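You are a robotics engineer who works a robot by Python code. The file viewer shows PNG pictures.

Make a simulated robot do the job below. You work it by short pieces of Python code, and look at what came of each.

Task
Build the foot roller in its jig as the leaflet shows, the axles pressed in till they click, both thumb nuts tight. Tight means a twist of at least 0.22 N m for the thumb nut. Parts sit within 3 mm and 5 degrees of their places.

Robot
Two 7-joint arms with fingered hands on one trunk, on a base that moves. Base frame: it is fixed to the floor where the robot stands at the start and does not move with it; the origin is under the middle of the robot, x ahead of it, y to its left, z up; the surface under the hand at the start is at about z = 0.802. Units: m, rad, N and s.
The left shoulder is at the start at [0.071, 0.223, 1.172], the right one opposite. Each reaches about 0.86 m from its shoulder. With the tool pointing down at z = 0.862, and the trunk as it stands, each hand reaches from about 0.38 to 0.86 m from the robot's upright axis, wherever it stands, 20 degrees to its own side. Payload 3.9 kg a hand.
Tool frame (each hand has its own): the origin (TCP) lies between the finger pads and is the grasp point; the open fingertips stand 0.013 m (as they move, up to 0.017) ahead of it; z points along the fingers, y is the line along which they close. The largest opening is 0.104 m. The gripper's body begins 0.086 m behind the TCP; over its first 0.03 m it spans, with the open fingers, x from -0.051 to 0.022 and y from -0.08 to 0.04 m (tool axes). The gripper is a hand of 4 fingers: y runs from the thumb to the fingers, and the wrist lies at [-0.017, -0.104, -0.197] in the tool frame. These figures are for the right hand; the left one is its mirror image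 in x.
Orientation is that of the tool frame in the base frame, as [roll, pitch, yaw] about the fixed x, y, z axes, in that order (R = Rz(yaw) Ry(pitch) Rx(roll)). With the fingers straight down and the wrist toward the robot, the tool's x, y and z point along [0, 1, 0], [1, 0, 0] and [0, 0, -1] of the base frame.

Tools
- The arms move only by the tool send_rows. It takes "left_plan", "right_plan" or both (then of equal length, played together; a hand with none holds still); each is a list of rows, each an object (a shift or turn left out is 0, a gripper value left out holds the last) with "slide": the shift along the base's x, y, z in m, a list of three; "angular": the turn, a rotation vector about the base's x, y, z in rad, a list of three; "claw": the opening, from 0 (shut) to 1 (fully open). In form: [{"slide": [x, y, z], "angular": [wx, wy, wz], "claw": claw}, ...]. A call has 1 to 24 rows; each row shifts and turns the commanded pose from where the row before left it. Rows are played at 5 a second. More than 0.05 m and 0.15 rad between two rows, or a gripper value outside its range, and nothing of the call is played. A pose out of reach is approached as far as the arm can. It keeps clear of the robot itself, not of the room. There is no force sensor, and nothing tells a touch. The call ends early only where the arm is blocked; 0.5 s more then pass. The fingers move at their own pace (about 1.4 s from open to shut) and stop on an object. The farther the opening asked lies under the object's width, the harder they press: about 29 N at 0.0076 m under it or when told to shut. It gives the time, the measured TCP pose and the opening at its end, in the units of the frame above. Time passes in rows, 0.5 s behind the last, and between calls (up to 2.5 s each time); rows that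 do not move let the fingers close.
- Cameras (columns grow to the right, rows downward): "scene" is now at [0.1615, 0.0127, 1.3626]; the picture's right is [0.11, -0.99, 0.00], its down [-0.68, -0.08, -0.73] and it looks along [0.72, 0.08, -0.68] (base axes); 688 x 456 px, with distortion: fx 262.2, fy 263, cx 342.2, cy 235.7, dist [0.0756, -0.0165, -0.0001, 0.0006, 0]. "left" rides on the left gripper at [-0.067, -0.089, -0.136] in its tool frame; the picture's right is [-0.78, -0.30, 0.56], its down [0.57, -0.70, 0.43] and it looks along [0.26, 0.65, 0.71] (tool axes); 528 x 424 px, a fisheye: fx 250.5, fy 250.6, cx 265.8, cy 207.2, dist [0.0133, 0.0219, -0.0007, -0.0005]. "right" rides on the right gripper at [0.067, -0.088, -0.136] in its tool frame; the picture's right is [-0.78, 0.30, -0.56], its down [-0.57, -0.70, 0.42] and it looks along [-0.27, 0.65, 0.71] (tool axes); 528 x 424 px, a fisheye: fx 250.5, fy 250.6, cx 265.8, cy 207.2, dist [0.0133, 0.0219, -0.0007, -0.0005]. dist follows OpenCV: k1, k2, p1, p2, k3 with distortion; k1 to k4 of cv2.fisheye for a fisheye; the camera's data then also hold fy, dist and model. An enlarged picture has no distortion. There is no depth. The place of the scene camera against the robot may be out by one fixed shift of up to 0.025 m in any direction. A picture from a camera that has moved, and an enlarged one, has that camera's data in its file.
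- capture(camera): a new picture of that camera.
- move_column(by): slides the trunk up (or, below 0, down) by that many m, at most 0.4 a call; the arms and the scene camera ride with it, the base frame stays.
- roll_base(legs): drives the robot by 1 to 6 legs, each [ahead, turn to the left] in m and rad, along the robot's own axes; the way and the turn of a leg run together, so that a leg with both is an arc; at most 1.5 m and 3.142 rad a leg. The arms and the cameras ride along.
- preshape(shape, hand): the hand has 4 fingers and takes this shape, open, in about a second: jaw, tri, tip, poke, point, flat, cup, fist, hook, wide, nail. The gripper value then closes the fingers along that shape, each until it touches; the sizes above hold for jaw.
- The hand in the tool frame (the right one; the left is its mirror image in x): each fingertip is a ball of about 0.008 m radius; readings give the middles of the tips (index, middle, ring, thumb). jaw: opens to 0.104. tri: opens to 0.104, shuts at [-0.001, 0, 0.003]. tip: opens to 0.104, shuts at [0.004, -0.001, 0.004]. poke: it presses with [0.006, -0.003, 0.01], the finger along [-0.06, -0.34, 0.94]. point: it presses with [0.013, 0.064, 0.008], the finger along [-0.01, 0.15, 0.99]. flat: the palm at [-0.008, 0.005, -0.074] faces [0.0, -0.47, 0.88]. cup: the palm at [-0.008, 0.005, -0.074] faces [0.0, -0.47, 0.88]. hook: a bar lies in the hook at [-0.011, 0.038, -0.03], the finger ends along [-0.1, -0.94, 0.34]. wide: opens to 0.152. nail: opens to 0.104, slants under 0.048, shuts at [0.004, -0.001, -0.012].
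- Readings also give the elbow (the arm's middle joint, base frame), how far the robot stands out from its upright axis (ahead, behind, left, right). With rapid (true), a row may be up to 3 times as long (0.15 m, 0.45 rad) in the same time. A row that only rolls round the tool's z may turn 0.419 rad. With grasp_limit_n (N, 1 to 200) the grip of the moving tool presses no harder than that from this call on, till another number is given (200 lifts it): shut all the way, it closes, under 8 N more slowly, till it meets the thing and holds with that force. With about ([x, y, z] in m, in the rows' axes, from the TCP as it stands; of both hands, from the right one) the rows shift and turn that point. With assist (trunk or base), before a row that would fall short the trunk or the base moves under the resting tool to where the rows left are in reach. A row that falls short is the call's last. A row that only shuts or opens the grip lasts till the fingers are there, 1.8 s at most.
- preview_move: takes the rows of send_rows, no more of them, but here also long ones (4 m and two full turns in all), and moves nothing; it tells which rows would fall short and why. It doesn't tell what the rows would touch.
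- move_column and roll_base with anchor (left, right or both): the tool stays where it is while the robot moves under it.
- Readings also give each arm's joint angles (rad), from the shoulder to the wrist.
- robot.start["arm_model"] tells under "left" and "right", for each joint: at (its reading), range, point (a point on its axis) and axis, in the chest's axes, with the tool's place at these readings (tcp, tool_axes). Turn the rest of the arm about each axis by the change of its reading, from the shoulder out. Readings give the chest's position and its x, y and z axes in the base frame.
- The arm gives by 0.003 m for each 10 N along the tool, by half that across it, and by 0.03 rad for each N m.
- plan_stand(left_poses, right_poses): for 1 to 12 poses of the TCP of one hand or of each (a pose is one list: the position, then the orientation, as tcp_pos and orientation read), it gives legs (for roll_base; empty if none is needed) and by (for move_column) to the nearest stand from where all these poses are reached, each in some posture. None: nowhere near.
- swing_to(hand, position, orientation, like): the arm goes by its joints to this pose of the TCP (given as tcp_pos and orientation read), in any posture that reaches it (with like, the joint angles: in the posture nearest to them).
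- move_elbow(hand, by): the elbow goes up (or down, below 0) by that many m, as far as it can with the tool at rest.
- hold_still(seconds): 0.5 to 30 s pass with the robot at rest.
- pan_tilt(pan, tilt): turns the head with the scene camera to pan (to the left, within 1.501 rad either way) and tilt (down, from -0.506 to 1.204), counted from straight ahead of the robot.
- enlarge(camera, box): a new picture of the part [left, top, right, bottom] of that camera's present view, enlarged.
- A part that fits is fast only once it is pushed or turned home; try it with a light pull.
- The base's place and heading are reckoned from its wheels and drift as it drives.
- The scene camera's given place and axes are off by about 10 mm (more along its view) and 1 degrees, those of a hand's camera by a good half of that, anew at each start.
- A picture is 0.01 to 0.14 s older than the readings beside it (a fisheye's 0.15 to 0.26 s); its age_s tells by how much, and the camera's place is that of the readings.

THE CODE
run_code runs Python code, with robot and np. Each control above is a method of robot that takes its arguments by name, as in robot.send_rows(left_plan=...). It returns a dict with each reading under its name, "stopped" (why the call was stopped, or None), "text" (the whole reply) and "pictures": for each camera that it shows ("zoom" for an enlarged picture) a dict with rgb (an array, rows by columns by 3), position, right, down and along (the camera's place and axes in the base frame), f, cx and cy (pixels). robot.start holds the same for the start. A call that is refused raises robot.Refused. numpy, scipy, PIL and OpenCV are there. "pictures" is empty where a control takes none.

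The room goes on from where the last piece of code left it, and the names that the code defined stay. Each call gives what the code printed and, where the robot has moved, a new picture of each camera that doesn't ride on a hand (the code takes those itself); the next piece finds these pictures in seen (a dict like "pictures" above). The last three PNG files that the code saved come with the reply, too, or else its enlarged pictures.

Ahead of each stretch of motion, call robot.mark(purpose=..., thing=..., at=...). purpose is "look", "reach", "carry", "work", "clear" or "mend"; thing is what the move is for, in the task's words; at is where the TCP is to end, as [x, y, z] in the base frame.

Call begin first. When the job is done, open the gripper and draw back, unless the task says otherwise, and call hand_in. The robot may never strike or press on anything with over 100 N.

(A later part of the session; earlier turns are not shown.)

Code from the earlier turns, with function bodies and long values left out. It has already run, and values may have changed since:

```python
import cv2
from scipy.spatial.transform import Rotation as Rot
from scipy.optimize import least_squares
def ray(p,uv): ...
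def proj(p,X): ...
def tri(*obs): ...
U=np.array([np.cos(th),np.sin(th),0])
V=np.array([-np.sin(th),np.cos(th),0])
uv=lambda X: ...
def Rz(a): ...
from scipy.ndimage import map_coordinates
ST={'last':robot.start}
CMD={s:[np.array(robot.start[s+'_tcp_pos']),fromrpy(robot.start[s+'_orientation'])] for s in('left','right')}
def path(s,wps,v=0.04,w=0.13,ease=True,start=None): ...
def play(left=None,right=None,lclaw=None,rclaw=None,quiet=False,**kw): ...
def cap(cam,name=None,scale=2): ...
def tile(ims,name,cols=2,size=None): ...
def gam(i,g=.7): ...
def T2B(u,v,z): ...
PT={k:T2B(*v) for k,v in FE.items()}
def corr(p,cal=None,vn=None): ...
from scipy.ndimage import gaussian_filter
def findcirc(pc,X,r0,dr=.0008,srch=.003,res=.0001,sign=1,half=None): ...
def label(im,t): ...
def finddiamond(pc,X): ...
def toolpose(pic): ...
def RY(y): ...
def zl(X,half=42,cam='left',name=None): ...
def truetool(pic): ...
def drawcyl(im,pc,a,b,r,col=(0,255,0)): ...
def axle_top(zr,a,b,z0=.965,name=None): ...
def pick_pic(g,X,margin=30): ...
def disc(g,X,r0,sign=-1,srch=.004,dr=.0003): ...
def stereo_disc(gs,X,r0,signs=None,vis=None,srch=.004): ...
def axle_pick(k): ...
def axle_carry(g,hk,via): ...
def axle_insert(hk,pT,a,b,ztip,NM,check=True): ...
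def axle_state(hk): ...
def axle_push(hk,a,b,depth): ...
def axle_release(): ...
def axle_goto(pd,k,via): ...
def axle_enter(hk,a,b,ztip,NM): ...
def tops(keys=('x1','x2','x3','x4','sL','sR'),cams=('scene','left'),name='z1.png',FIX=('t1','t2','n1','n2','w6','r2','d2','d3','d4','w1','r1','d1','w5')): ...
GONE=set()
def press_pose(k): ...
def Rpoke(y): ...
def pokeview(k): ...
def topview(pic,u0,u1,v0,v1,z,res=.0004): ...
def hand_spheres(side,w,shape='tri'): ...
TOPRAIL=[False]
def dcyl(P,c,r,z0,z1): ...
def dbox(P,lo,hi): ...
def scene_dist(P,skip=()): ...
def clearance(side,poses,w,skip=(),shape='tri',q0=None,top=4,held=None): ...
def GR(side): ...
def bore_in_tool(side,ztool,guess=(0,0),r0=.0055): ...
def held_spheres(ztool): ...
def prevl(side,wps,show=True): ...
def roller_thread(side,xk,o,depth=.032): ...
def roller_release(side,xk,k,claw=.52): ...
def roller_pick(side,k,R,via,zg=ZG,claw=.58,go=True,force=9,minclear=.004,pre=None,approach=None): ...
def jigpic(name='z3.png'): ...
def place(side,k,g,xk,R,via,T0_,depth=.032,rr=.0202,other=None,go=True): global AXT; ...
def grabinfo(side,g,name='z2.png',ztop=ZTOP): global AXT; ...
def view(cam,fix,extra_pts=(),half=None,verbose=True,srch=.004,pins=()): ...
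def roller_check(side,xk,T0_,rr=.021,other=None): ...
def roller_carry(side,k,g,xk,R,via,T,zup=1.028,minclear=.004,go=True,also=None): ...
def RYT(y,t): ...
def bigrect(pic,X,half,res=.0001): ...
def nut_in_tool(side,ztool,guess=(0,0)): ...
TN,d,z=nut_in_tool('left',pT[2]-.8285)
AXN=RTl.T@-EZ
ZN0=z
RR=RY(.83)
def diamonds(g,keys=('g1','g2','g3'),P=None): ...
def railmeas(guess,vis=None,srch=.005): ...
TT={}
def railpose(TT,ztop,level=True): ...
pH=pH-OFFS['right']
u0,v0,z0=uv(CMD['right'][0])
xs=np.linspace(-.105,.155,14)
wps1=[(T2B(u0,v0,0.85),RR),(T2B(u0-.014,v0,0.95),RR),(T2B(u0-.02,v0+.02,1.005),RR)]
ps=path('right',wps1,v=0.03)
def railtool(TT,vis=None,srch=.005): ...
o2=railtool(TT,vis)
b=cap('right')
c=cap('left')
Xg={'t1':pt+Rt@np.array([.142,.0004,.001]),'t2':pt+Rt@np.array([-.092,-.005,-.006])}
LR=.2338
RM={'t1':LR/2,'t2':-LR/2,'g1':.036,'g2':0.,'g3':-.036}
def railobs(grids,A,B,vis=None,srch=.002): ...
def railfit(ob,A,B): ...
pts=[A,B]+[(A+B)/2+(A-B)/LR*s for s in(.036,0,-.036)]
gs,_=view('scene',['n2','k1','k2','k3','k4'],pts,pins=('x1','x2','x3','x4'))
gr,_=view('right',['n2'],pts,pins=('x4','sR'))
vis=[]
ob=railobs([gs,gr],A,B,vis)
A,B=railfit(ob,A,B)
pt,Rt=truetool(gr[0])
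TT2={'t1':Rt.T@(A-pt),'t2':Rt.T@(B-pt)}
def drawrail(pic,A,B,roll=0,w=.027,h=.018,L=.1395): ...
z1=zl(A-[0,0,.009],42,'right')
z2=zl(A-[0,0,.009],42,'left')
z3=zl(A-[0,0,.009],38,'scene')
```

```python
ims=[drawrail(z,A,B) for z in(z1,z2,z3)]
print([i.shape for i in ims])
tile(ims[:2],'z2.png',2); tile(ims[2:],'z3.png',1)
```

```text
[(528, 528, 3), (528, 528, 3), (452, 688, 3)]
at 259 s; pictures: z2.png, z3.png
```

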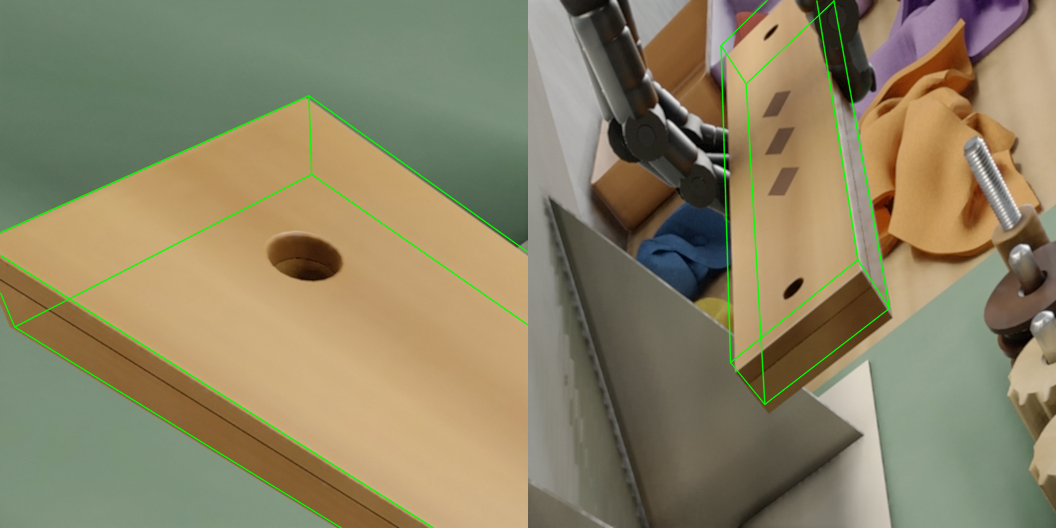

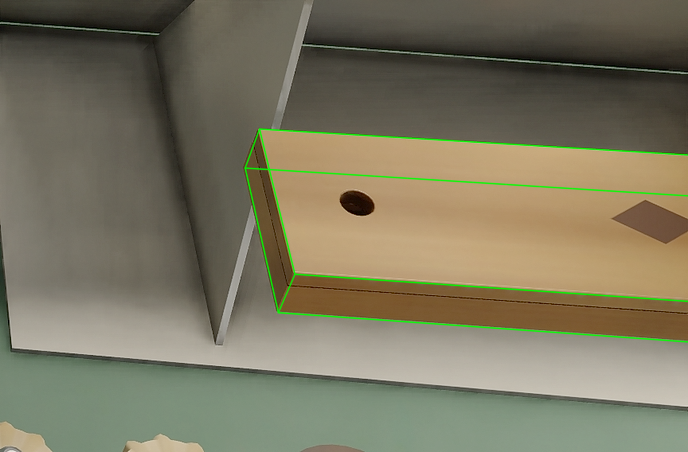

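```python
pc_,Rc_=CMD['right']; TC={'t1':Rc_.T@(A-pc_),'t2':Rc_.T@(B-pc_)}
pH,RH,ang=railpose(TC,0.986+0.018+0.008,level=True); print(uv(pH),ang)
wps=[(T2B(u0-.03,v0+.07,1.02),RH),(pH+[0,0,.012]+V*-.035+U*.008,RH),(pH+[0,0,.004],RH),(pH,RH)]
ps=path('right',wps,v=0.03)
held=(np.array([[x,y,.0045+.038*(x-.025)] for x in xs for y in(-.02,.016)]),np.array([.0095]*28))
clearance('right',ps,0.05,skip=('top',),shape='jaw',held=held,top=5)
if 'every row' in prevl('right',wps):
    r=play(right=ps+[ps[-1]])
b=cap('right'); c=cap('left'); tile([gam(b),gam(c)],'z2.png',2)
```

```text
[0.4667 0.3329 1.009 ] 1.6807741174401793
  clear: sR 13mm (held,row 8), sL 14mm (held,row 8), x4 32mm (held,row 8), x1 32mm (held,row 8), x3 32mm (held,row 8)
every row is in reach
right p [0.5571 0.1363 1.0093] d [-0.3  2.5  0.3] dR [-3.  1. -2.] open 0.0453 q [1.007, 1.403, -0.735, 2.41, -1.99, 1.421, -1.908]
t 261.8 stopped None chest [0.2159, 0.4043, 1.17]
at 262 s; pictures: scene, z2.png
```

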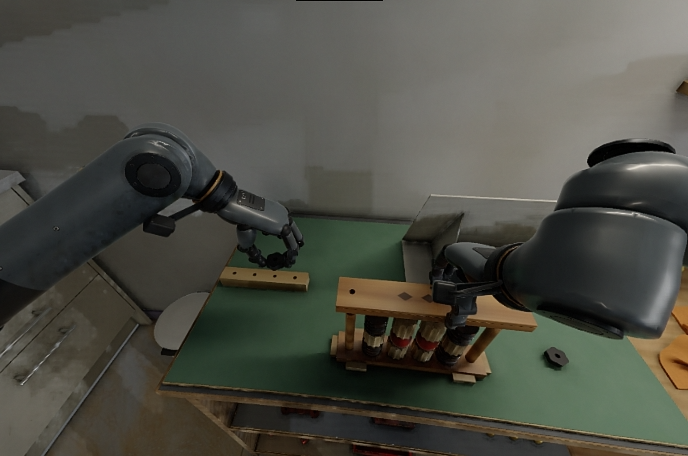

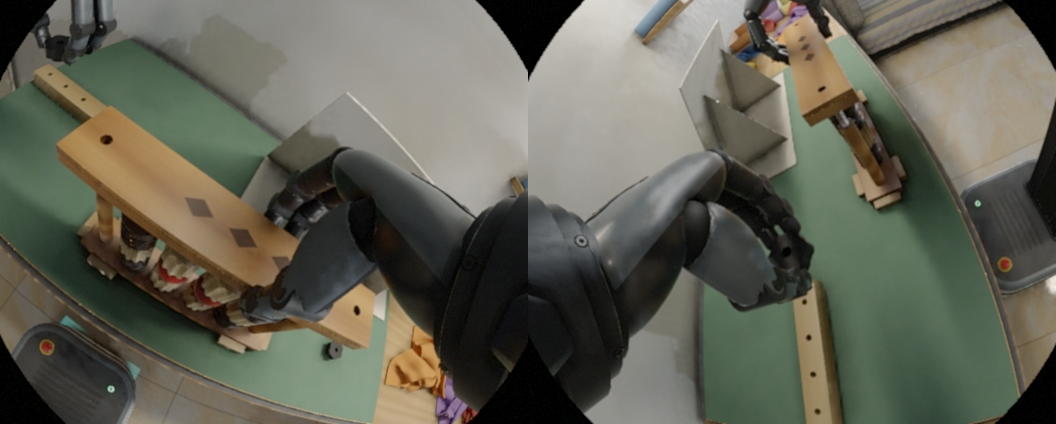

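```python
def railnow(vis=None,A=None,B=None,cams=('scene','right','left')):
    if A is None:
        pc_,Rc_=CMD['right']; A=pc_+Rc_@TC['t1']; B=pc_+Rc_@TC['t2']
    pts=[A,B]+[(A+B)/2+(A-B)/LR*s for s in(.036,0,-.036)]
    G={}
    G['scene'],_=view('scene',['n2','k1','k2','k3','k4'],pts[:1]+pts[2:4]+[PT['sL']-[0,0,.07],PT['sR']-[0,0,.07]])
    G['right'],_=view('right',['n2','k1','k2','k3','k4'],pts[:4]+[PT['sL']-[0,0,.1],PT['sR']-[0,0,.11]])
    G['left'],_=view('left',['k1','k2','k3','k4'],pts+[PT['sL']-[0,0,.03],PT['sL']-[0,0,.11]])
    ob=railobs([G[c] for c in cams],A,B,vis,srch=.004)
    return G,ob,A,B
vis=[]; G,ob,A,B=railnow(vis)
for sel in (('scene','right'),('scene','left'),('scene','right','left')):
    try:
        A1,B1=railfit([o_ for o_ in ob if o_[0]['cam'] in sel],A,B); print(sel,((uv(A1)-uv(PT['sL']))*1000).round(1),((uv(B1)-uv(PT['sR']))*1000).round(1))
    except Exception as e: print(e)
tile(vis,'z1.png',6)
def drawposts(im,pic):
    pc=corr(pic)
    for k in('sL','sR'):
        drawcyl(im,pc,PT[k]-[0,0,.03],PT[k],.004,(255,0,0)); drawcyl(im,pc,PT[k]-[0,0,.157],PT[k]-[0,0,.03],.0105,(255,0,0))
    return im
zs=[pick_pic(G['left'],PT['sL']-[0,0,.01]),pick_pic(G['right'],PT['sL']-[0,0,.1]),pick_pic(G['right'],PT['sR']-[0,0,.11])]
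tile([drawposts(drawrail(z,A1,B1),z) for z in zs],'z2.png',3)
zs=[pick_pic(G['scene'],PT['sL']-[0,0,.07]),pick_pic(G['scene'],PT['sR']-[0,0,.07])]
tile([drawposts(drawrail(z,A1,B1),z) for z in zs],'z3.png',2)
```

```text
scene resect ['n2', 'k1', 'k2', 'k3', 'k4'] [-0.5 -0.1  0.1  0.1 -1.8  0.3] res px 0.42
right resect ['n2', 'k2', 'k3'] [-0.7  0.2  1.5 -0.  -0.3 -1. ] res px 0.09
left resect ['k1', 'k2', 'k3', 'k4'] [ 0.3 -0.9  2.5  2.6 -0.4 -1.1] res px 0.37
railfit ['st1', 'sg1', 'rt2'] maxres mm 0.1 sd [1.6 0.8 2.5 0.3 0.4 0.5]
('scene', 'right') [-0.2 -0.4 25.7] [-0.9 -0.8 25.2]
railfit ['st1', 'sg1', 'lt1', 'lg1', 'lg2', 'lg3'] maxres mm 0.15 sd [0.2 0.3 0.3 0.4 0.3 0.4]
('scene', 'left') [ 0.9 -0.5 24.1] [-0.3 -0.9 25.5]
railfit ['st1', 'sg1', 'rt2', 'lt1', 'lg1', 'lg2', 'lg3'] maxres mm 0.22 sd [0.2 0.2 0.3 0.2 0.3 0.3]
('scene', 'right', 'left') [ 1.  -0.5 24.2] [-0.6 -0.9 25.2]
at 262 s; pictures: z1.png, z2.png, z3.png
```

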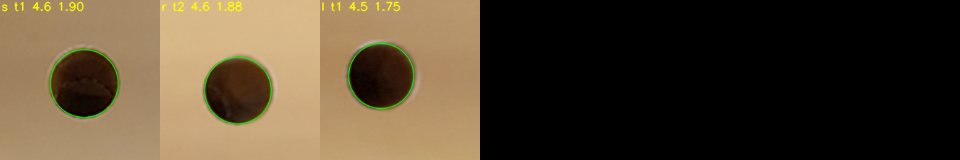

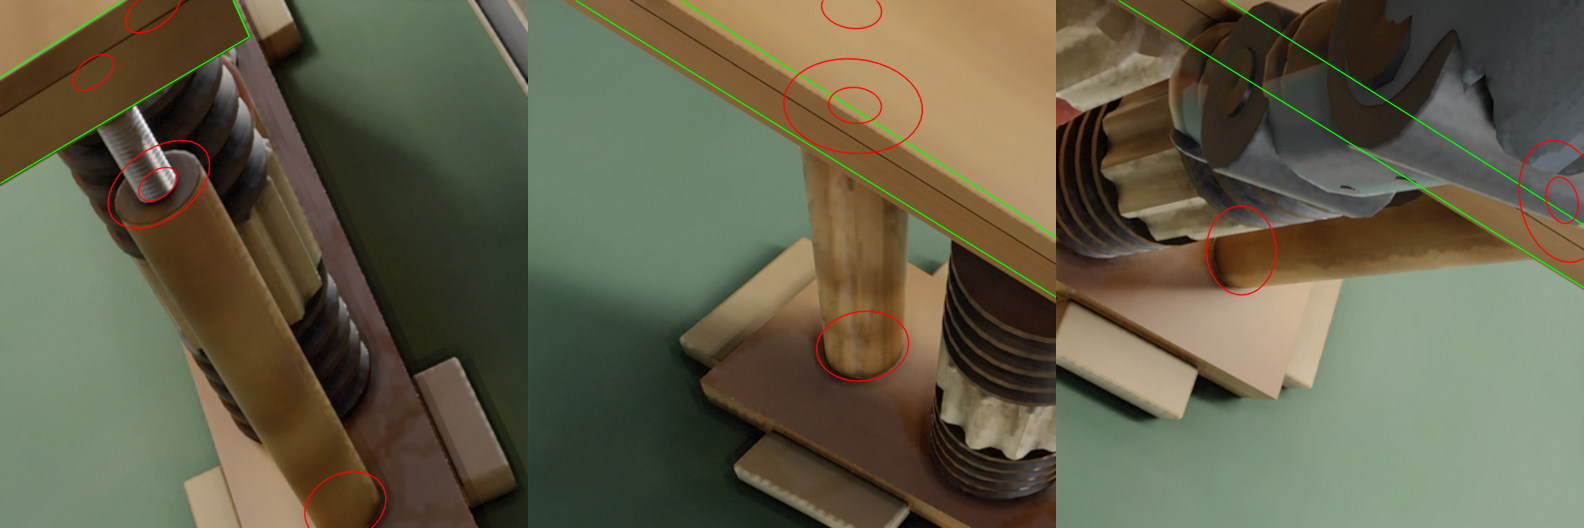

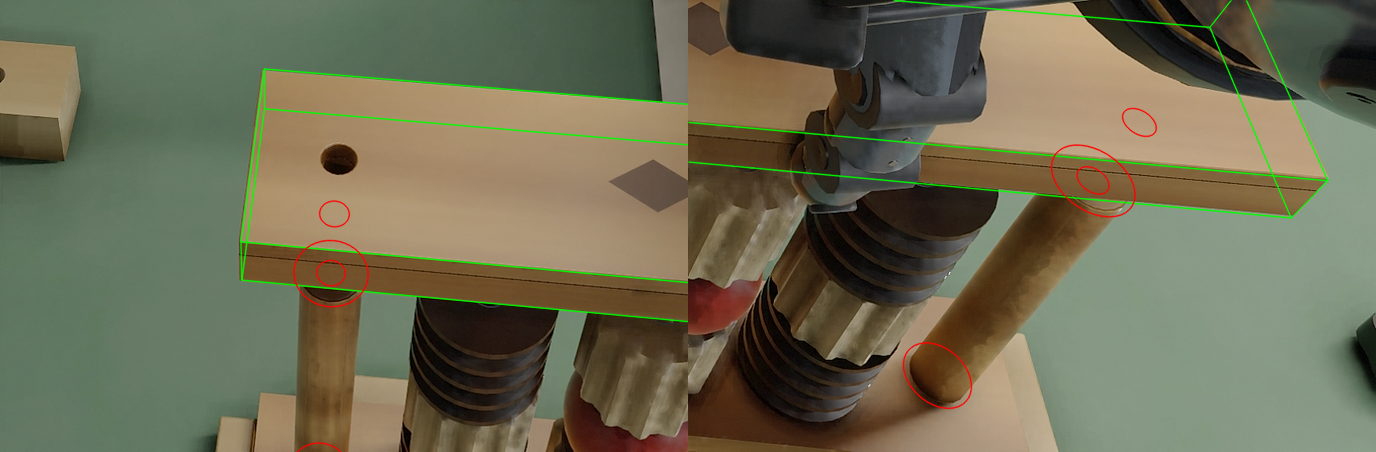

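```python
pc_,Rc_=CMD['right']; TC={'t1':Rc_.T@(A1-pc_),'t2':Rc_.T@(B1-pc_)}
o3=railtool(TT2)
p1,R1,ang=railpose(TC,0.986+0.018+0.002); p2=p1-[0,0,.008]
print(((p1-pc_)*1000).round(1),(Rot.from_matrix(R1@Rc_.T).as_rotvec()*1000).round(1))
ps=[(p1,R1),(p1-[0,0,.002],R1),(p1-[0,0,.005],R1),(p2,R1),(p2,R1)]
r=play(right=ps)
o4=railtool(TT2)
z1=zl(PT['sL']-[0,0,.005],42,'left'); z2=zl(PT['sL']+[0,0,.005],38,'scene')
pc_,Rc_=CMD['right']; A=pc_+Rc_@TC['t1']; B=pc_+Rc_@TC['t2']
tile([gam(z1),gam(z2)],'z1.png',2)
```

```text
t1 [141.6   0.3   1.6] was [142.3   1.2   1.7] r 4.56 1.5
t2 [-91.4  -5.7  -7.3] was [-91.3  -5.4  -7.3] r 4.58 1.84
[ 0.3  0.7 -4.8] [ 4.2 -2.   6.9]
right p [0.557  0.1367 0.9962] d [-0.7  2.2 -0. ] dR [ 2.  2. -1.] open 0.0449 q [0.977, 1.405, -0.752, 2.417, -2.023, 1.389, -1.904]
t 263.0 stopped None chest [0.2162, 0.4045, 1.1699]
t1 [141.8   1.1   1.6] was [142.3   1.2   1.7] r 4.6 1.46
t2 [-91.   -6.1  -7.2] was [-91.3  -5.4  -7.3] r 4.54 1.89
at 263 s; pictures: scene, z1.png
```

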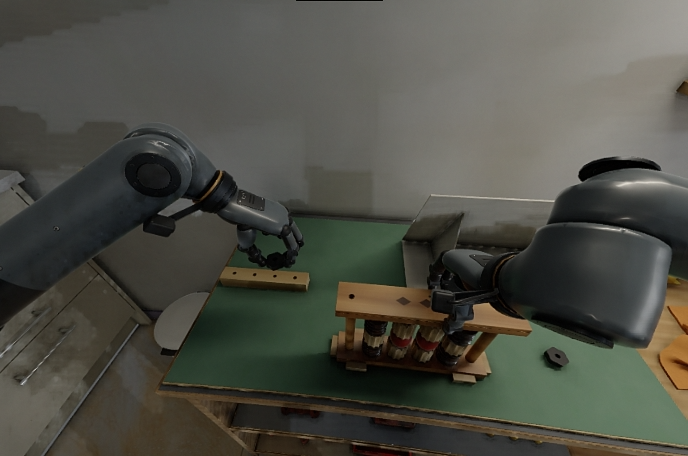

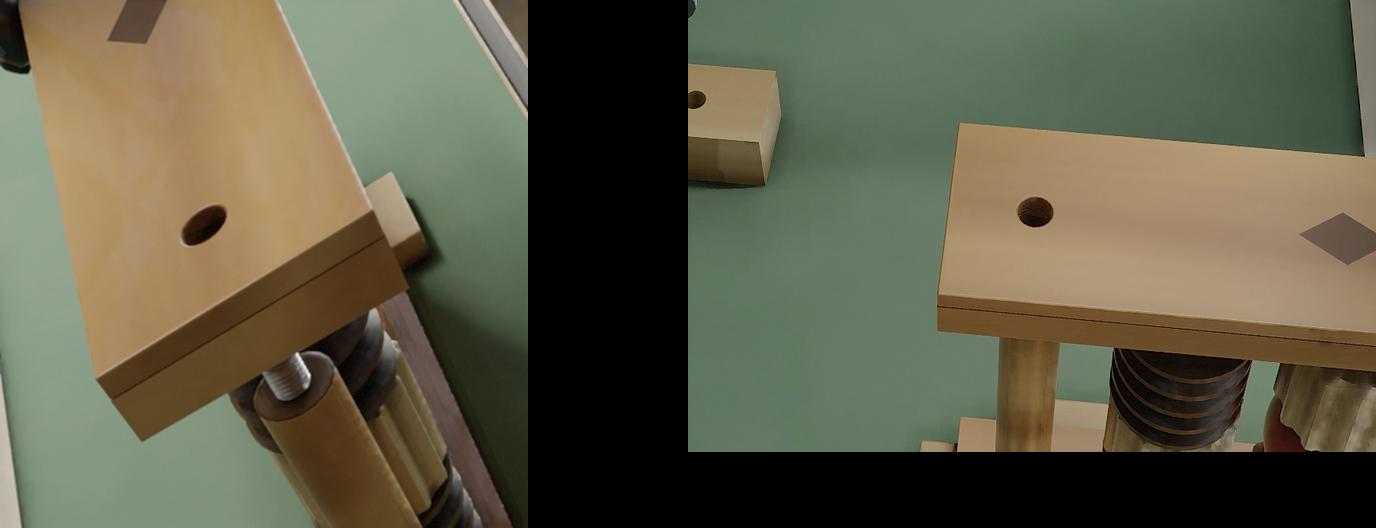

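```python
R2=Rz(-.003)@R1
ps=[(p2-[0,0,d],R2) for d in(.003,.008,.012,.015,.018,.018)]
r=play(right=ps)
o5=railtool(TT2)
z1=zl(PT['sL']-[0,0,.012],42,'left'); z2=zl(PT['sL']-[0,0,.005],38,'scene'); z3=zl(PT['sR']-[0,0,.005],30,'right')
tile([gam(z1),gam(z3)],'z1.png',2); tile([gam(z2)],'z2.png',1)
```

```text
right p [0.5571 0.1373 0.9786] d [-0.6  2.8  0.4] dR [2. 2. 2.] open 0.0449 q [0.949, 1.391, -0.785, 2.421, -2.084, 1.37, -1.89]
t 264.3 stopped None chest [0.2162, 0.4043, 1.1699]
t1 [141.2   0.3   1.6] was [142.3   1.2   1.7] r 4.86 0.83
t2 [-91.8  -5.5  -7.3] was [-91.3  -5.4  -7.3] r 4.85 0.98
at 264 s; pictures: scene, z1.png, z2.png
```

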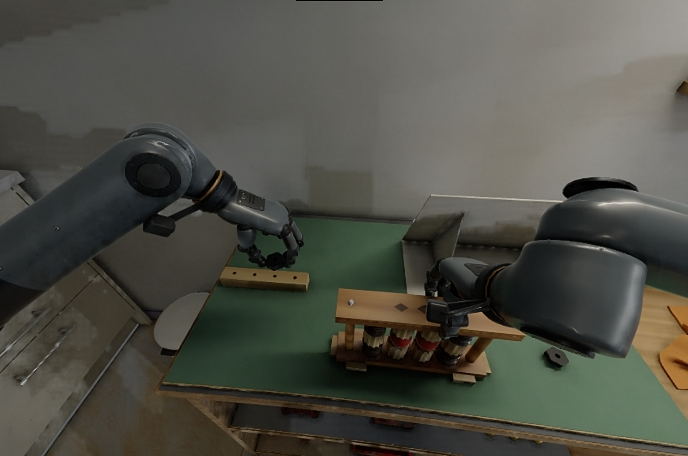

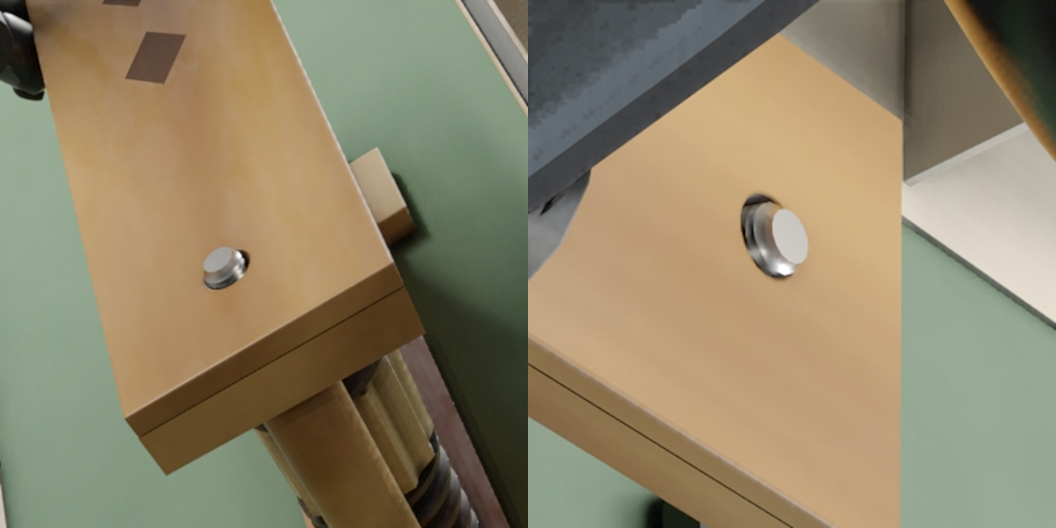

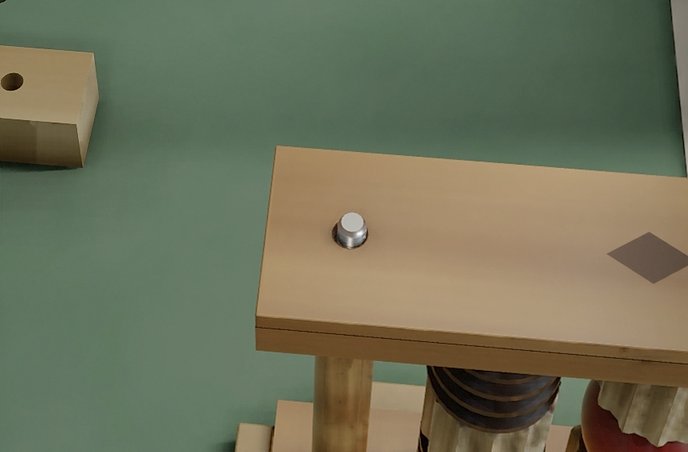

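```python
def railtop(G=None):
    """rail height from diamonds, stereo scene+left"""
    gs,_=view('scene',['n2','k1','k2','k3','k4'],[DG['g1'],DG['g2'],DG['g3']],verbose=False); gl,_=view('left',['k1','k2','k3','k4'],[DG['g1'],DG['g2'],DG['g3']],verbose=False)
    out={}
    for k,X in DG.items():
        obs=[]
        for g in(gs,gl):
            p_=pick_pic(g,X,40); d=finddiamond(corr(p_),X) if p_ is not None else None
            if d and d[1]>17000: obs.append((corr(p_),d[0]))
        if len(obs)==2: X2,res=tri(*obs); out[k]=X2; print(k,uv(X2).round(4),res)
    return out
cR=(PT['sL']+PT['sR'])/2; eR=(PT['sL']-PT['sR'])/np.linalg.norm(PT['sL']-PT['sR'])
DG={k:np.r_[cR[:2],.980]+eR*RM[k] for k in('g1','g2','g3')}
a=railtop()
ps=[(p2-[0,0,d],R2) for d in(.021,.0235,.0255,.0255)]
r=play(right=ps)
DG={k:np.r_[cR[:2],.974]+eR*RM[k] for k in('g1','g2','g3')}
a=railtop()
z1=zl(PT['sL']-[0,0,.012],42,'left'); z2=zl(PT['sL']-[0,0,.012],38,'scene'); z3=zl(PT['sR']-[0,0,.008],30,'right')
tile([gam(z1),gam(z3)],'z1.png',2); tile([gam(z2)],'z2.png',1)
```

```text
g1 [0.4622 0.3949 0.9826] [0.0006, 0.0006]
right p [0.5588 0.1377 0.9701] d [ 1.1  3.2 -0.6] dR [2. 2. 2.] open 0.0449 q [0.937, 1.382, -0.799, 2.421, -2.11, 1.363, -1.883]
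t 265.3 stopped None chest [0.216, 0.4043, 1.17]
g1 [0.4624 0.395  0.9744] [0.0003, 0.0003]
g3 [0.466  0.3163 0.9733] [0.0029, 0.0029]
at 265 s; pictures: scene, z1.png, z2.png
```

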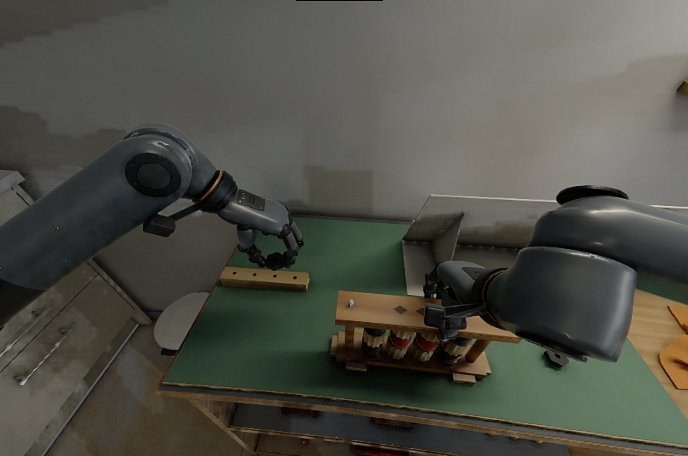

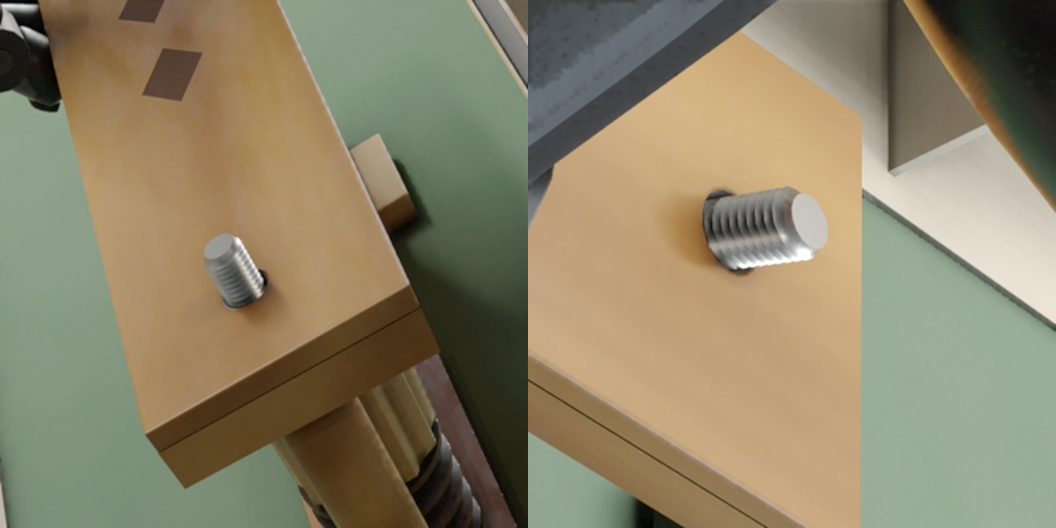

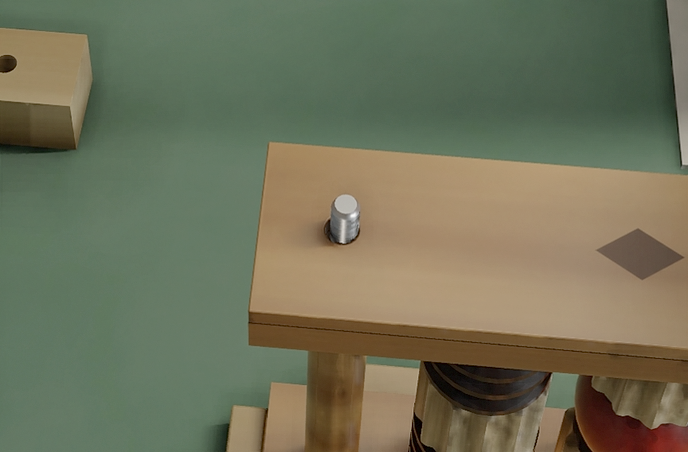

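```python
TOPRAIL[0]=True; GONE.update(['t1','t2'])
pc_,Rc_=CMD['right']; uu,vv,zz=uv(pc_)
n2=PT['n2']
for yaw in(31.5,-28.5):
    Rn=RY(yaw); pn=np.r_[n2[:2],.827]
    wps=[(pc_+[0,0,.035],Rc_),(T2B(uu+.005,.24,1.02),RY(yaw*.3)),(T2B(.49,.12,.97),RY(yaw*.8)),(T2B(.49,.08,.90),Rn),(pn+[0,0,.035],Rn),(pn,Rn)]
    ps=path('right',wps,v=.04)
    print(yaw,len(ps)); clearance('right',ps[1:],0.06,skip=('n2',),shape='jaw',top=5); prevl('right',wps)
```

```text
31.5 12
  clear: mat 5mm (tip,row 10), top 25mm (tip,row 0), sR 32mm (tip,row 2), x4 46mm (tip,row 0), x3 47mm (tip,row 0)
right hand would fall short: row 3, 4, 5, 6 (row 3: joint 7 at its end (1 is at the shoulder); short by 0.044 m and 0.122 rad; another posture of the arm reaches the last pose; with assist the robot looks for a place from which the rows are in reach)
-28.5 12
  clear: mat 5mm (tip,row 10), top 9mm (cam,row 10), sR 27mm (cam,row 10), x3 46mm (tip,row 0), x4 46mm (tip,row 0)
every row is in reach
at 265 s; pictures: scene
```

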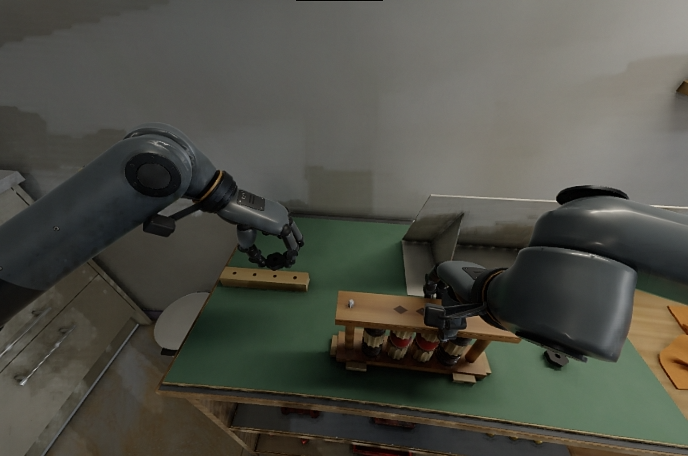

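```python
robot.mark(purpose='clear',thing='top rail',at=(pc_+[0,0,.04]).tolist())
r=play(right=[(pc_-[0,0,.0007],Rc_)]*2,rclaw=[0.52,0.66],quiet=True)
r=play(right=path('right',[(pc_+[0,0,.04],Rc_)],v=.02),rclaw=0.66)
DG={k:np.r_[cR[:2],.974]+eR*RM[k] for k in('g1','g2','g3')}
a=railtop()
z1=zl(PT['sL']-[0,0,.012],42,'left'); z2=zl(PT['sL']-[0,0,.012],38,'scene'); z3=zl(PT['sR']-[0,0,.008],30,'right')
tile([gam(z1),gam(z3)],'z1.png',2); tile([gam(z2)],'z2.png',1)
print(TN,AXN)
for yaw in(-50,-55,-60,-65):
    print(yaw,end=' '); prevl('left',[(np.r_[PT['sL'][:2],1.03],RY(yaw)),(np.r_[PT['sL'][:2],.99],RY(yaw))])
for yaw in(-240,-250,-260,-270):
    print(yaw,end=' '); prevl('left',[(np.r_[PT['sL'][:2],1.0],RY(-65)),(np.r_[PT['sL'][:2],1.0],RY(-150)),(np.r_[PT['sL'][:2],1.0],RY(yaw))])
```

```text
right p [0.5576 0.1386 1.012 ] d [-0.1  4.1  1.3] dR [ 1. -3.  4.] open 0.0704 q [1.004, 1.41, -0.726, 2.409, -1.977, 1.407, -1.918]
t 267.9 stopped None chest [0.2159, 0.4046, 1.17]
g1 [0.4622 0.3949 0.9734] [0.0001, 0.0001]
g2 [0.4625 0.3589 0.9734] [0.0001, 0.0001]
[-0.0002  0.0004 -0.0019] [0.0087 0.0031 1.    ]
-50 every row is in reach
-55 every row is in reach
-60 every row is in reach
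-65 every row is in reach
-240 every row is in reach
-250 every row is in reach
-260 every row is in reach
-270 left hand would fall short: row 3 (row 3: the arm would meet the other arm; short by 0.0 m and 0.087 rad; another posture of the arm reaches the last pose; with assist the robot looks for a place from which the rows are in reach)
at 268 s; pictures: scene, z1.png, z2.png
```

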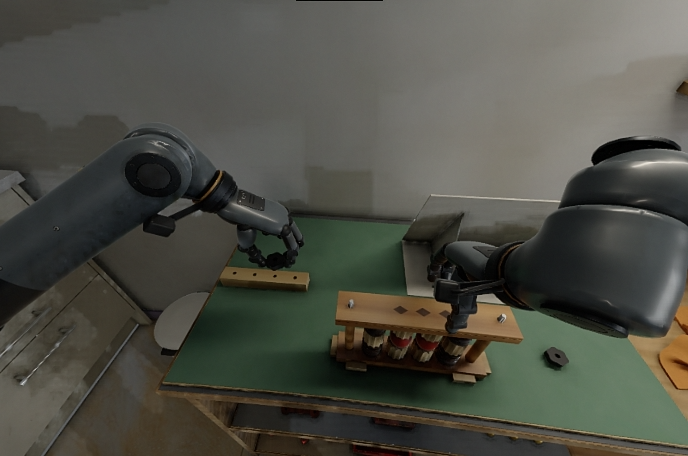

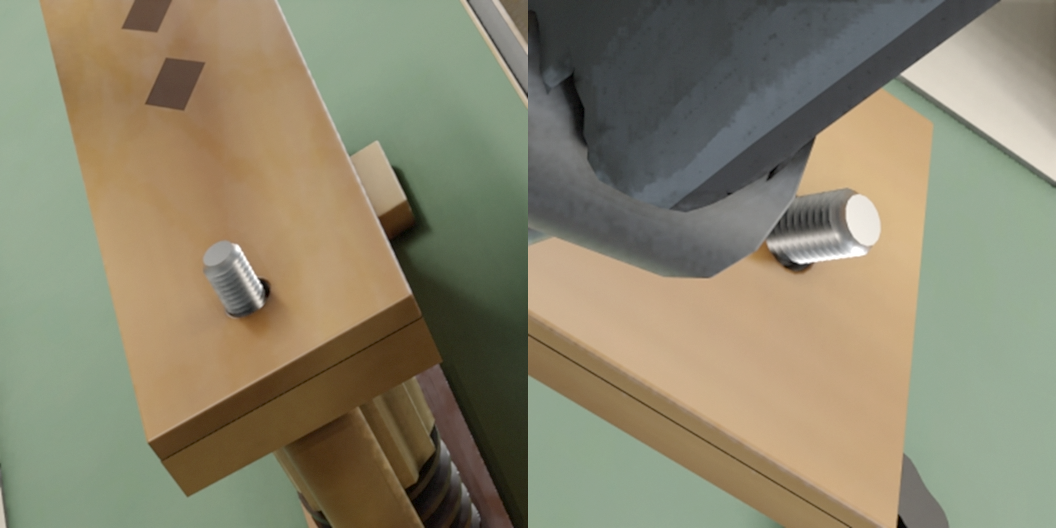

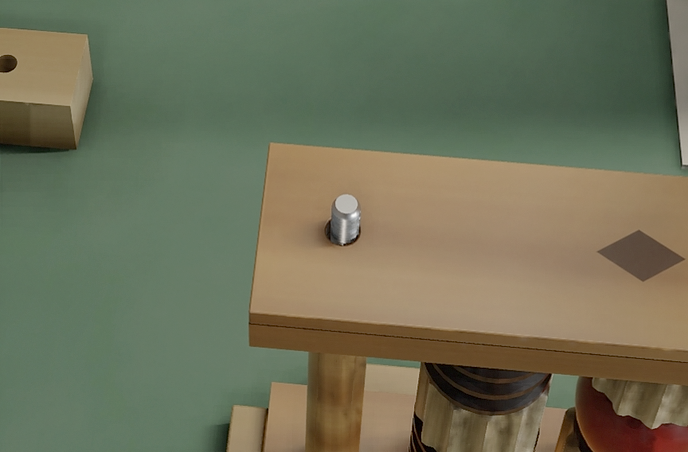

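```python
for k in('g1','g2','g3'):
    PT[k]=a[k] if k in a else a['g2']+(a['g2']-a['g1'])
pts=[PT['sL'],PT['sR'],PT['g1'],PT['g2']]
gs,_=view('scene',['n2','k1','k2','k3','k4'],pts); gl,_=view('left',['k1','k2','k3','k4'],pts); gr,_=view('right',['n2','k1','k2','k3','k4'],pts)
vis=[]
for k in('sL','sR'):
    for nm,gg in(('s+l',[gs,gl]),('s+r',[gs,gr]),('l+r',[gl,gr])):
        X,res=stereo_disc(gg,PT[k],.0029,signs=(-1,-1),vis=vis,srch=.002)
        if X is not None: print(k,nm,((uv(X)-uv(PT[k]))*1000).round(1),res)
T,d,z=nut_in_tool('left',TN[2]); print('nut in tool',(T*1000).round(1),d['score'],d['r'])
tile(vis,'z1.png',6); tile([gam(z,.5),gam(ZN0,.5)],'z2.png',2)
print(ST['last']['left_fingertips'],ST['last']['left_opening'])
```

```text
scene resect ['n2', 'k1', 'k2', 'k3', 'k4'] [-0.6 -0.   0.2 -0.  -1.8  0.3] res px 0.44
left resect ['k1', 'k2', 'k3', 'k4'] [ 0.3 -1.1  2.6  3.  -0.3 -1.1] res px 0.34
right resect [] [0. 0. 0. 0. 0. 0.] res px None
sL s+l [ 0.2  0.2 -1. ] [0.0001, 0.0001]
sL s+r [ 1.8  0.3 -3.7] [0.0, 0.0]
sL l+r [ 0.5 -0.8 -1.6] [0.0001, 0.0001]
sR s+l [-1.   0.8  1.1] [0.0, 0.0]
sR s+r [-1.4  0.8 -0.5] [0.0013, 0.0013]
sR l+r [-2.   2.3  0.8] [0.0012, 0.0012]
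nut in tool [ 0.3  1.5 -2. ] 1.1456957289467997 0.004314527307692651
[[-0.0094, 0.0209, 0.0043], [0.0111, 0.02, 0.0035], [0.0302, -0.0044, -0.0645], [0.0004, -0.0215, 0.0029]] 0.0258
at 268 s; pictures: z1.png, z2.png
```

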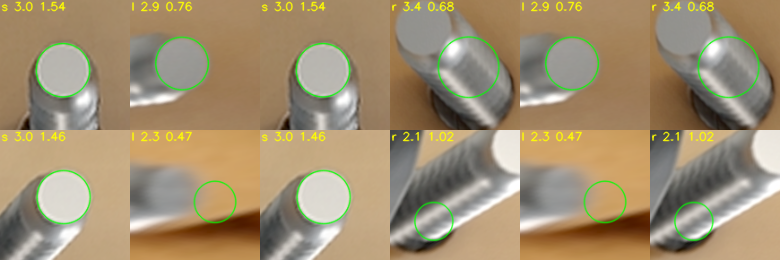

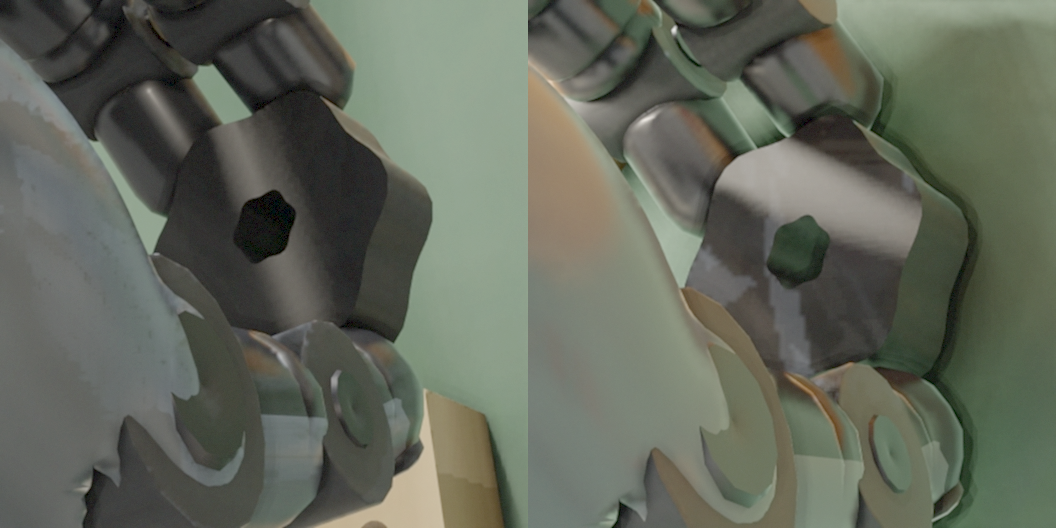

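```python
pl,Rl=truetool(gl[0]); Xn=pl+Rl@np.array([0,.001,.004])
zs=zl(Xn,22,'scene'); zr=zl(Xn,24,'right'); zL=zl(Xn,42,'left')
def nutcurves(c,R,th0):
    a=np.linspace(0,2*np.pi,121); r=.0164+.0011*np.cos(6*(a-th0)); ring=np.c_[r*np.cos(a),r*np.sin(a),0*a]
    top=c+ring@R.T; bot=c+(ring+[0,0,.011])@R.T; hole=c+(ring*.0042/.0164)@R.T
    hub=c+np.c_[.009*np.cos(a),.009*np.sin(a),0*a+.018]@R.T
    return top,bot,hole,hub
def drawnut(pic,c,R,th0,g=.5,pc=None):
    pc=pc or corr(pic); im=gam(pic,g).copy()
    for P,col in zip(nutcurves(c,R,th0),[(0,255,0),(255,255,0),(0,255,0),(255,0,0)]):
        cv2.polylines(im,[np.round(proj(pc,P)*16).astype(np.int32)],False,col,1,cv2.LINE_AA,4)
    return im
cN=pl+Rl@np.array([.0003,.0015,-.002])
tile([drawnut(z,cN,Rl,0) for z in(zL,zr)],'z1.png',2); tile([gam(zs,.5),drawnut(zs,cN,Rl,0)],'z2.png',2)
p0,R0=truetool(ZN0); tile([drawnut(ZN0,p0+R0@TN,R0,0),gam(zr,.5)],'z3.png',2)
```

```text
at 268 s; pictures: z1.png, z2.png, z3.png
```

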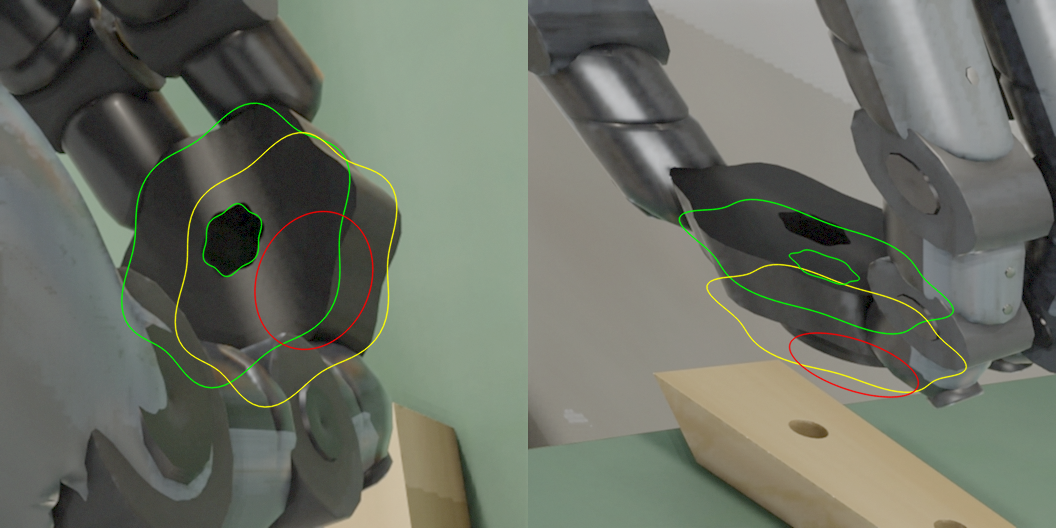

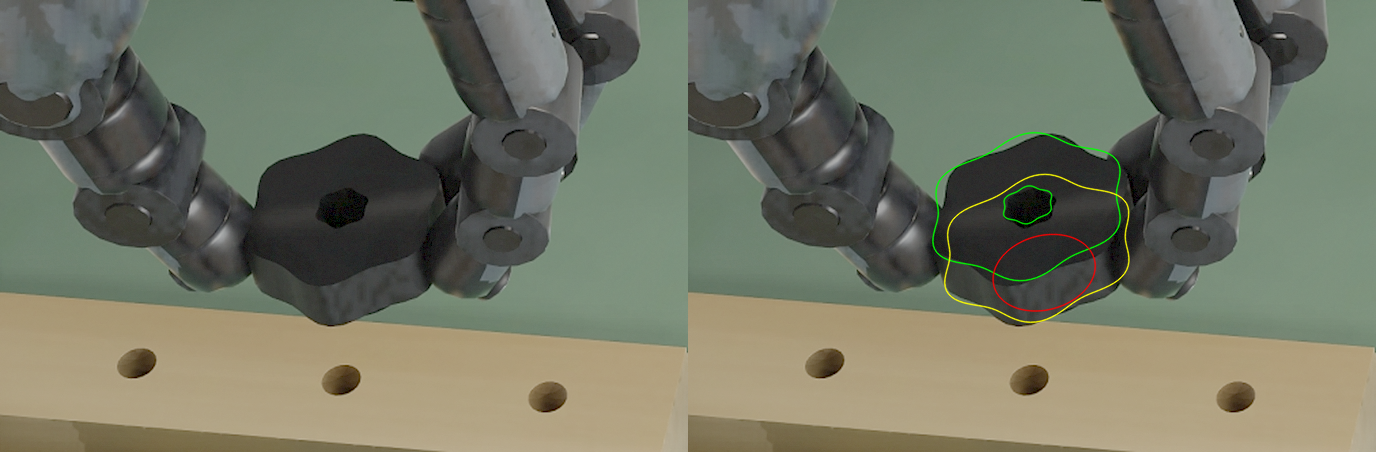

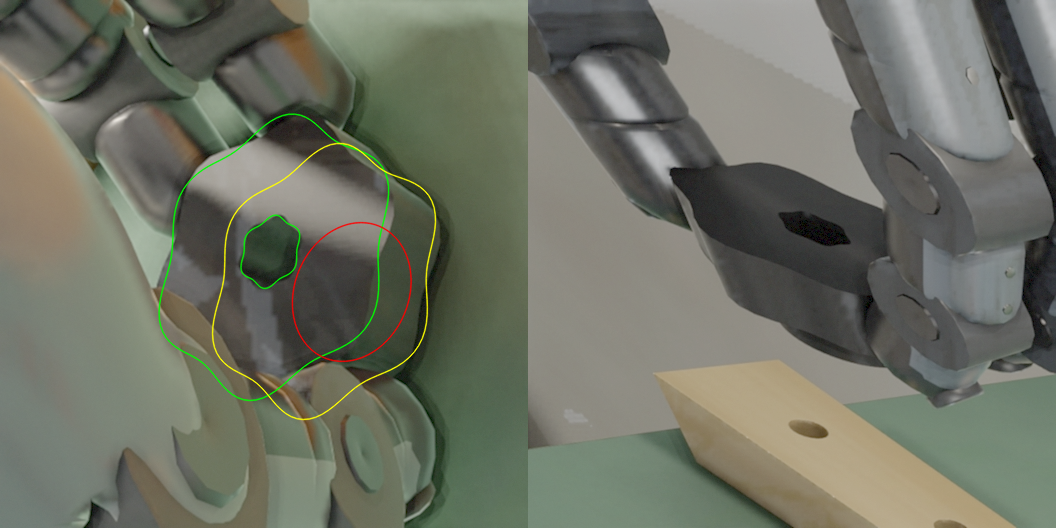

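```python
NS=dict(R=.0164,A=.0011,H=.011,rh=.0042)
def nutpts(c,R,th0,ns,n=90):
    a=np.linspace(0,2*np.pi,n,endpoint=False); r=ns['R']+ns['A']*np.cos(6*a); ring=np.c_[r*np.cos(a+th0),r*np.sin(a+th0),0*a]
    return c+ring@R.T, c+(ring+[0,0,ns['H']])@R.T, c+(ring*ns['rh']/ns['R'])@R.T, np.c_[np.cos(a+th0),np.sin(a+th0),0*a]@R.T
def nutfit(pics,c0,R0,th0,offp=None,shape=False,iters=6,tiltp=.15,posp=.004,w0=12,mask=None,verbose=True):
    """R0: z points down the nut; offp: per picture prior (px) of an image shift"""
    pcs=[p if 'state' not in p else corr(p) for p in pics]; gs_=[gaussian_filter(np.sqrt(p['rgb'].astype(float)).mean(2),1.2) for p in pics]
    offp=offp or [.01]*len(pics); x=np.zeros(6+4+2*len(pics))
    def model(x):
        ns=dict(R=NS['R']+x[6],A=NS['A']+x[7],H=NS['H']+x[8],rh=NS['rh']+x[9]); R=R0@Rot.from_rotvec([x[3],x[4],0]).as_matrix()
        return c0+x[:3],R,th0+x[5],ns
    for it in range(iters):
        c,R,t,ns=model(x); top,bot,hole,nr=nutpts(c,R,t,ns); obs=[]; W=max(3,w0*.7**it)
        for i,(pc,g) in enumerate(zip(pcs,gs_)):
            vd=pc['position']-c; vd=vd-R[:,2]*(vd@R[:,2]); vd/=np.linalg.norm(vd)
            for j,P in enumerate((top,bot,hole)):
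                px=proj(pc,P)+x[10+2*i:12+2*i]; tg=np.roll(px,-1,0)-np.roll(px,1,0); n_=np.c_[tg[:,1],-tg[:,0]]; n_/=np.linalg.norm(n_,axis=1)[:,None]
                s=np.arange(-W,W+.1,.5); S=px[:,None]+s[None,:,None]*n_[:,None]
                v=map_coordinates(g,[S[...,1],S[...,0]],order=1,mode='nearest'); dv=np.abs(np.gradient(v,axis=1))*np.exp(-.5*(s/W)**2)
                k=dv.argmax(1); m=(dv.max(1)>.035)&(k>0)&(k<len(s)-1)
                if j==1: m&=(nr@vd>.15)
                if j==2: m&=(np.arange(len(P))%3==0)
                if mask is not None and j<2: m&=mask(pc,P)
                idx=np.nonzero(m)[0]; obs.append((i,j,idx,S[idx,k[idx]],n_[idx]))
        def f(x):
            c,R,t,ns=model(x); Ps=nutpts(c,R,t,ns); r=[((proj(pcs[i],Ps[j])[idx]+x[10+2*i:12+2*i]-q)*n_).sum(1) for i,j,idx,q,n_ in obs]
            return np.concatenate(r+[x[:3]/posp,x[3:5]/tiltp,[x[5]/.5],x[6:10]/(.001 if shape else 1e-7),x[10:]/np.repeat(offp,2)])
        s=least_squares(f,x,x_scale=np.r_[[1e-3]*3,[.05]*3,[1e-3]*4,[5]*(2*len(pics))],loss='cauchy',f_scale=1.5); x=s.x
    c,R,t,ns=model(x); n=sum(len(o_[2]) for o_ in obs); inl=(np.abs(s.fun[:n])<1.5).sum()
    if verbose: print('nutfit inl',inl,'/',n,'shift',(x[:3]*1000).round(1),'tilt deg',np.rad2deg(x[3:5]).round(1),'th',np.rad2deg(t).round(1),'off',x[10:].round(1))
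    ims=[]
    for i,(p,pc) in enumerate(zip(pics,pcs)):
        im=gam(p,.5).copy()
        for P,col in zip(nutpts(c,R,t,ns)[:3],[(0,255,0),(255,255,0),(0,255,0)]):
            cv2.polylines(im,[np.round((proj(pc,P)+x[10+2*i:12+2*i])*16).astype(np.int32)],True,col,1,cv2.LINE_AA,4)
        ims.append(im)
    return dict(c=c,R=R,th=t,ns=ns,ims=ims,inl=inl,n=n)
def handmask(side,p,R,tips):
    """points hidden by the distal links of thumb / fingers"""
    caps=[(p+R@np.array(tips[3]),p+R@(np.array(tips[3])+[0,-.014,-.02]),.0085),(p+R@(np.array(tips[3])+[0,-.014,-.02]),p+R@np.array([0,-.044,-.045]),.012),(p+R@np.array([0,-.044,-.045]),p+R@np.array([0,-.045,-.085]),.02)]
    for t in tips[:2]: caps+=[(p+R@np.array(t),p+R@(np.array(t)+[0,.010,-.02]),.008),(p+R@(np.array(t)+[0,.010,-.02]),p+R@(np.array(t)+[0,.018,-.045]),.01)]
    def m(pc,P):
        ok=np.ones(len(P),bool); o=pc['position']; d=P-o; L=np.linalg.norm(d,axis=1); d=d/L[:,None]
        for a,b,r in caps:
            for t in np.linspace(0,1,6):
                q=a+(b-a)*t-o; s=d@q; ok&=~((np.linalg.norm(q-d*s[:,None],axis=1)<r)&(s<L+.002))
        return ok
    return m
tips=ST['last']['left_fingertips']; mk=handmask('left',pl,Rl,tips)
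F=nutfit([zL,zs],cN,Rl,np.deg2rad(-10),offp=[.01,3],shape=True,mask=mk)
F=nutfit([zL,zs],F['c'],F['R'],F['th'],offp=[.01,3],shape=True,mask=mk,w0=6)
print(F['ns'],'tool',(Rl.T@(F['c']-pl)*1000).round(1),'axis in tool',(Rl.T@F['R'][:,2]).round(3))
tile(F['ims'],'z1.png',2)
```

```text
nutfit inl 206 / 225 shift [ 0.4 -0.8 -1. ] tilt deg [-0.4  1. ] th -18.4 off [-0.  -0.  -2.9  1.8]
nutfit inl 233 / 238 shift [ 0.2 -0.2 -0.4] tilt deg [0.1 0.1] th -18.4 off [-0.  -0.  -4.4  1.3]
{'R': np.float64(0.016505288955439033), 'A': np.float64(-0.0010755595960729033), 'H': np.float64(0.011047401850287297), 'rh': np.float64(0.00435295468495262)} tool [ 1.   2.4 -0.6] axis in tool [0.019 0.006 1.   ]
at 268 s; pictures: z1.png
```

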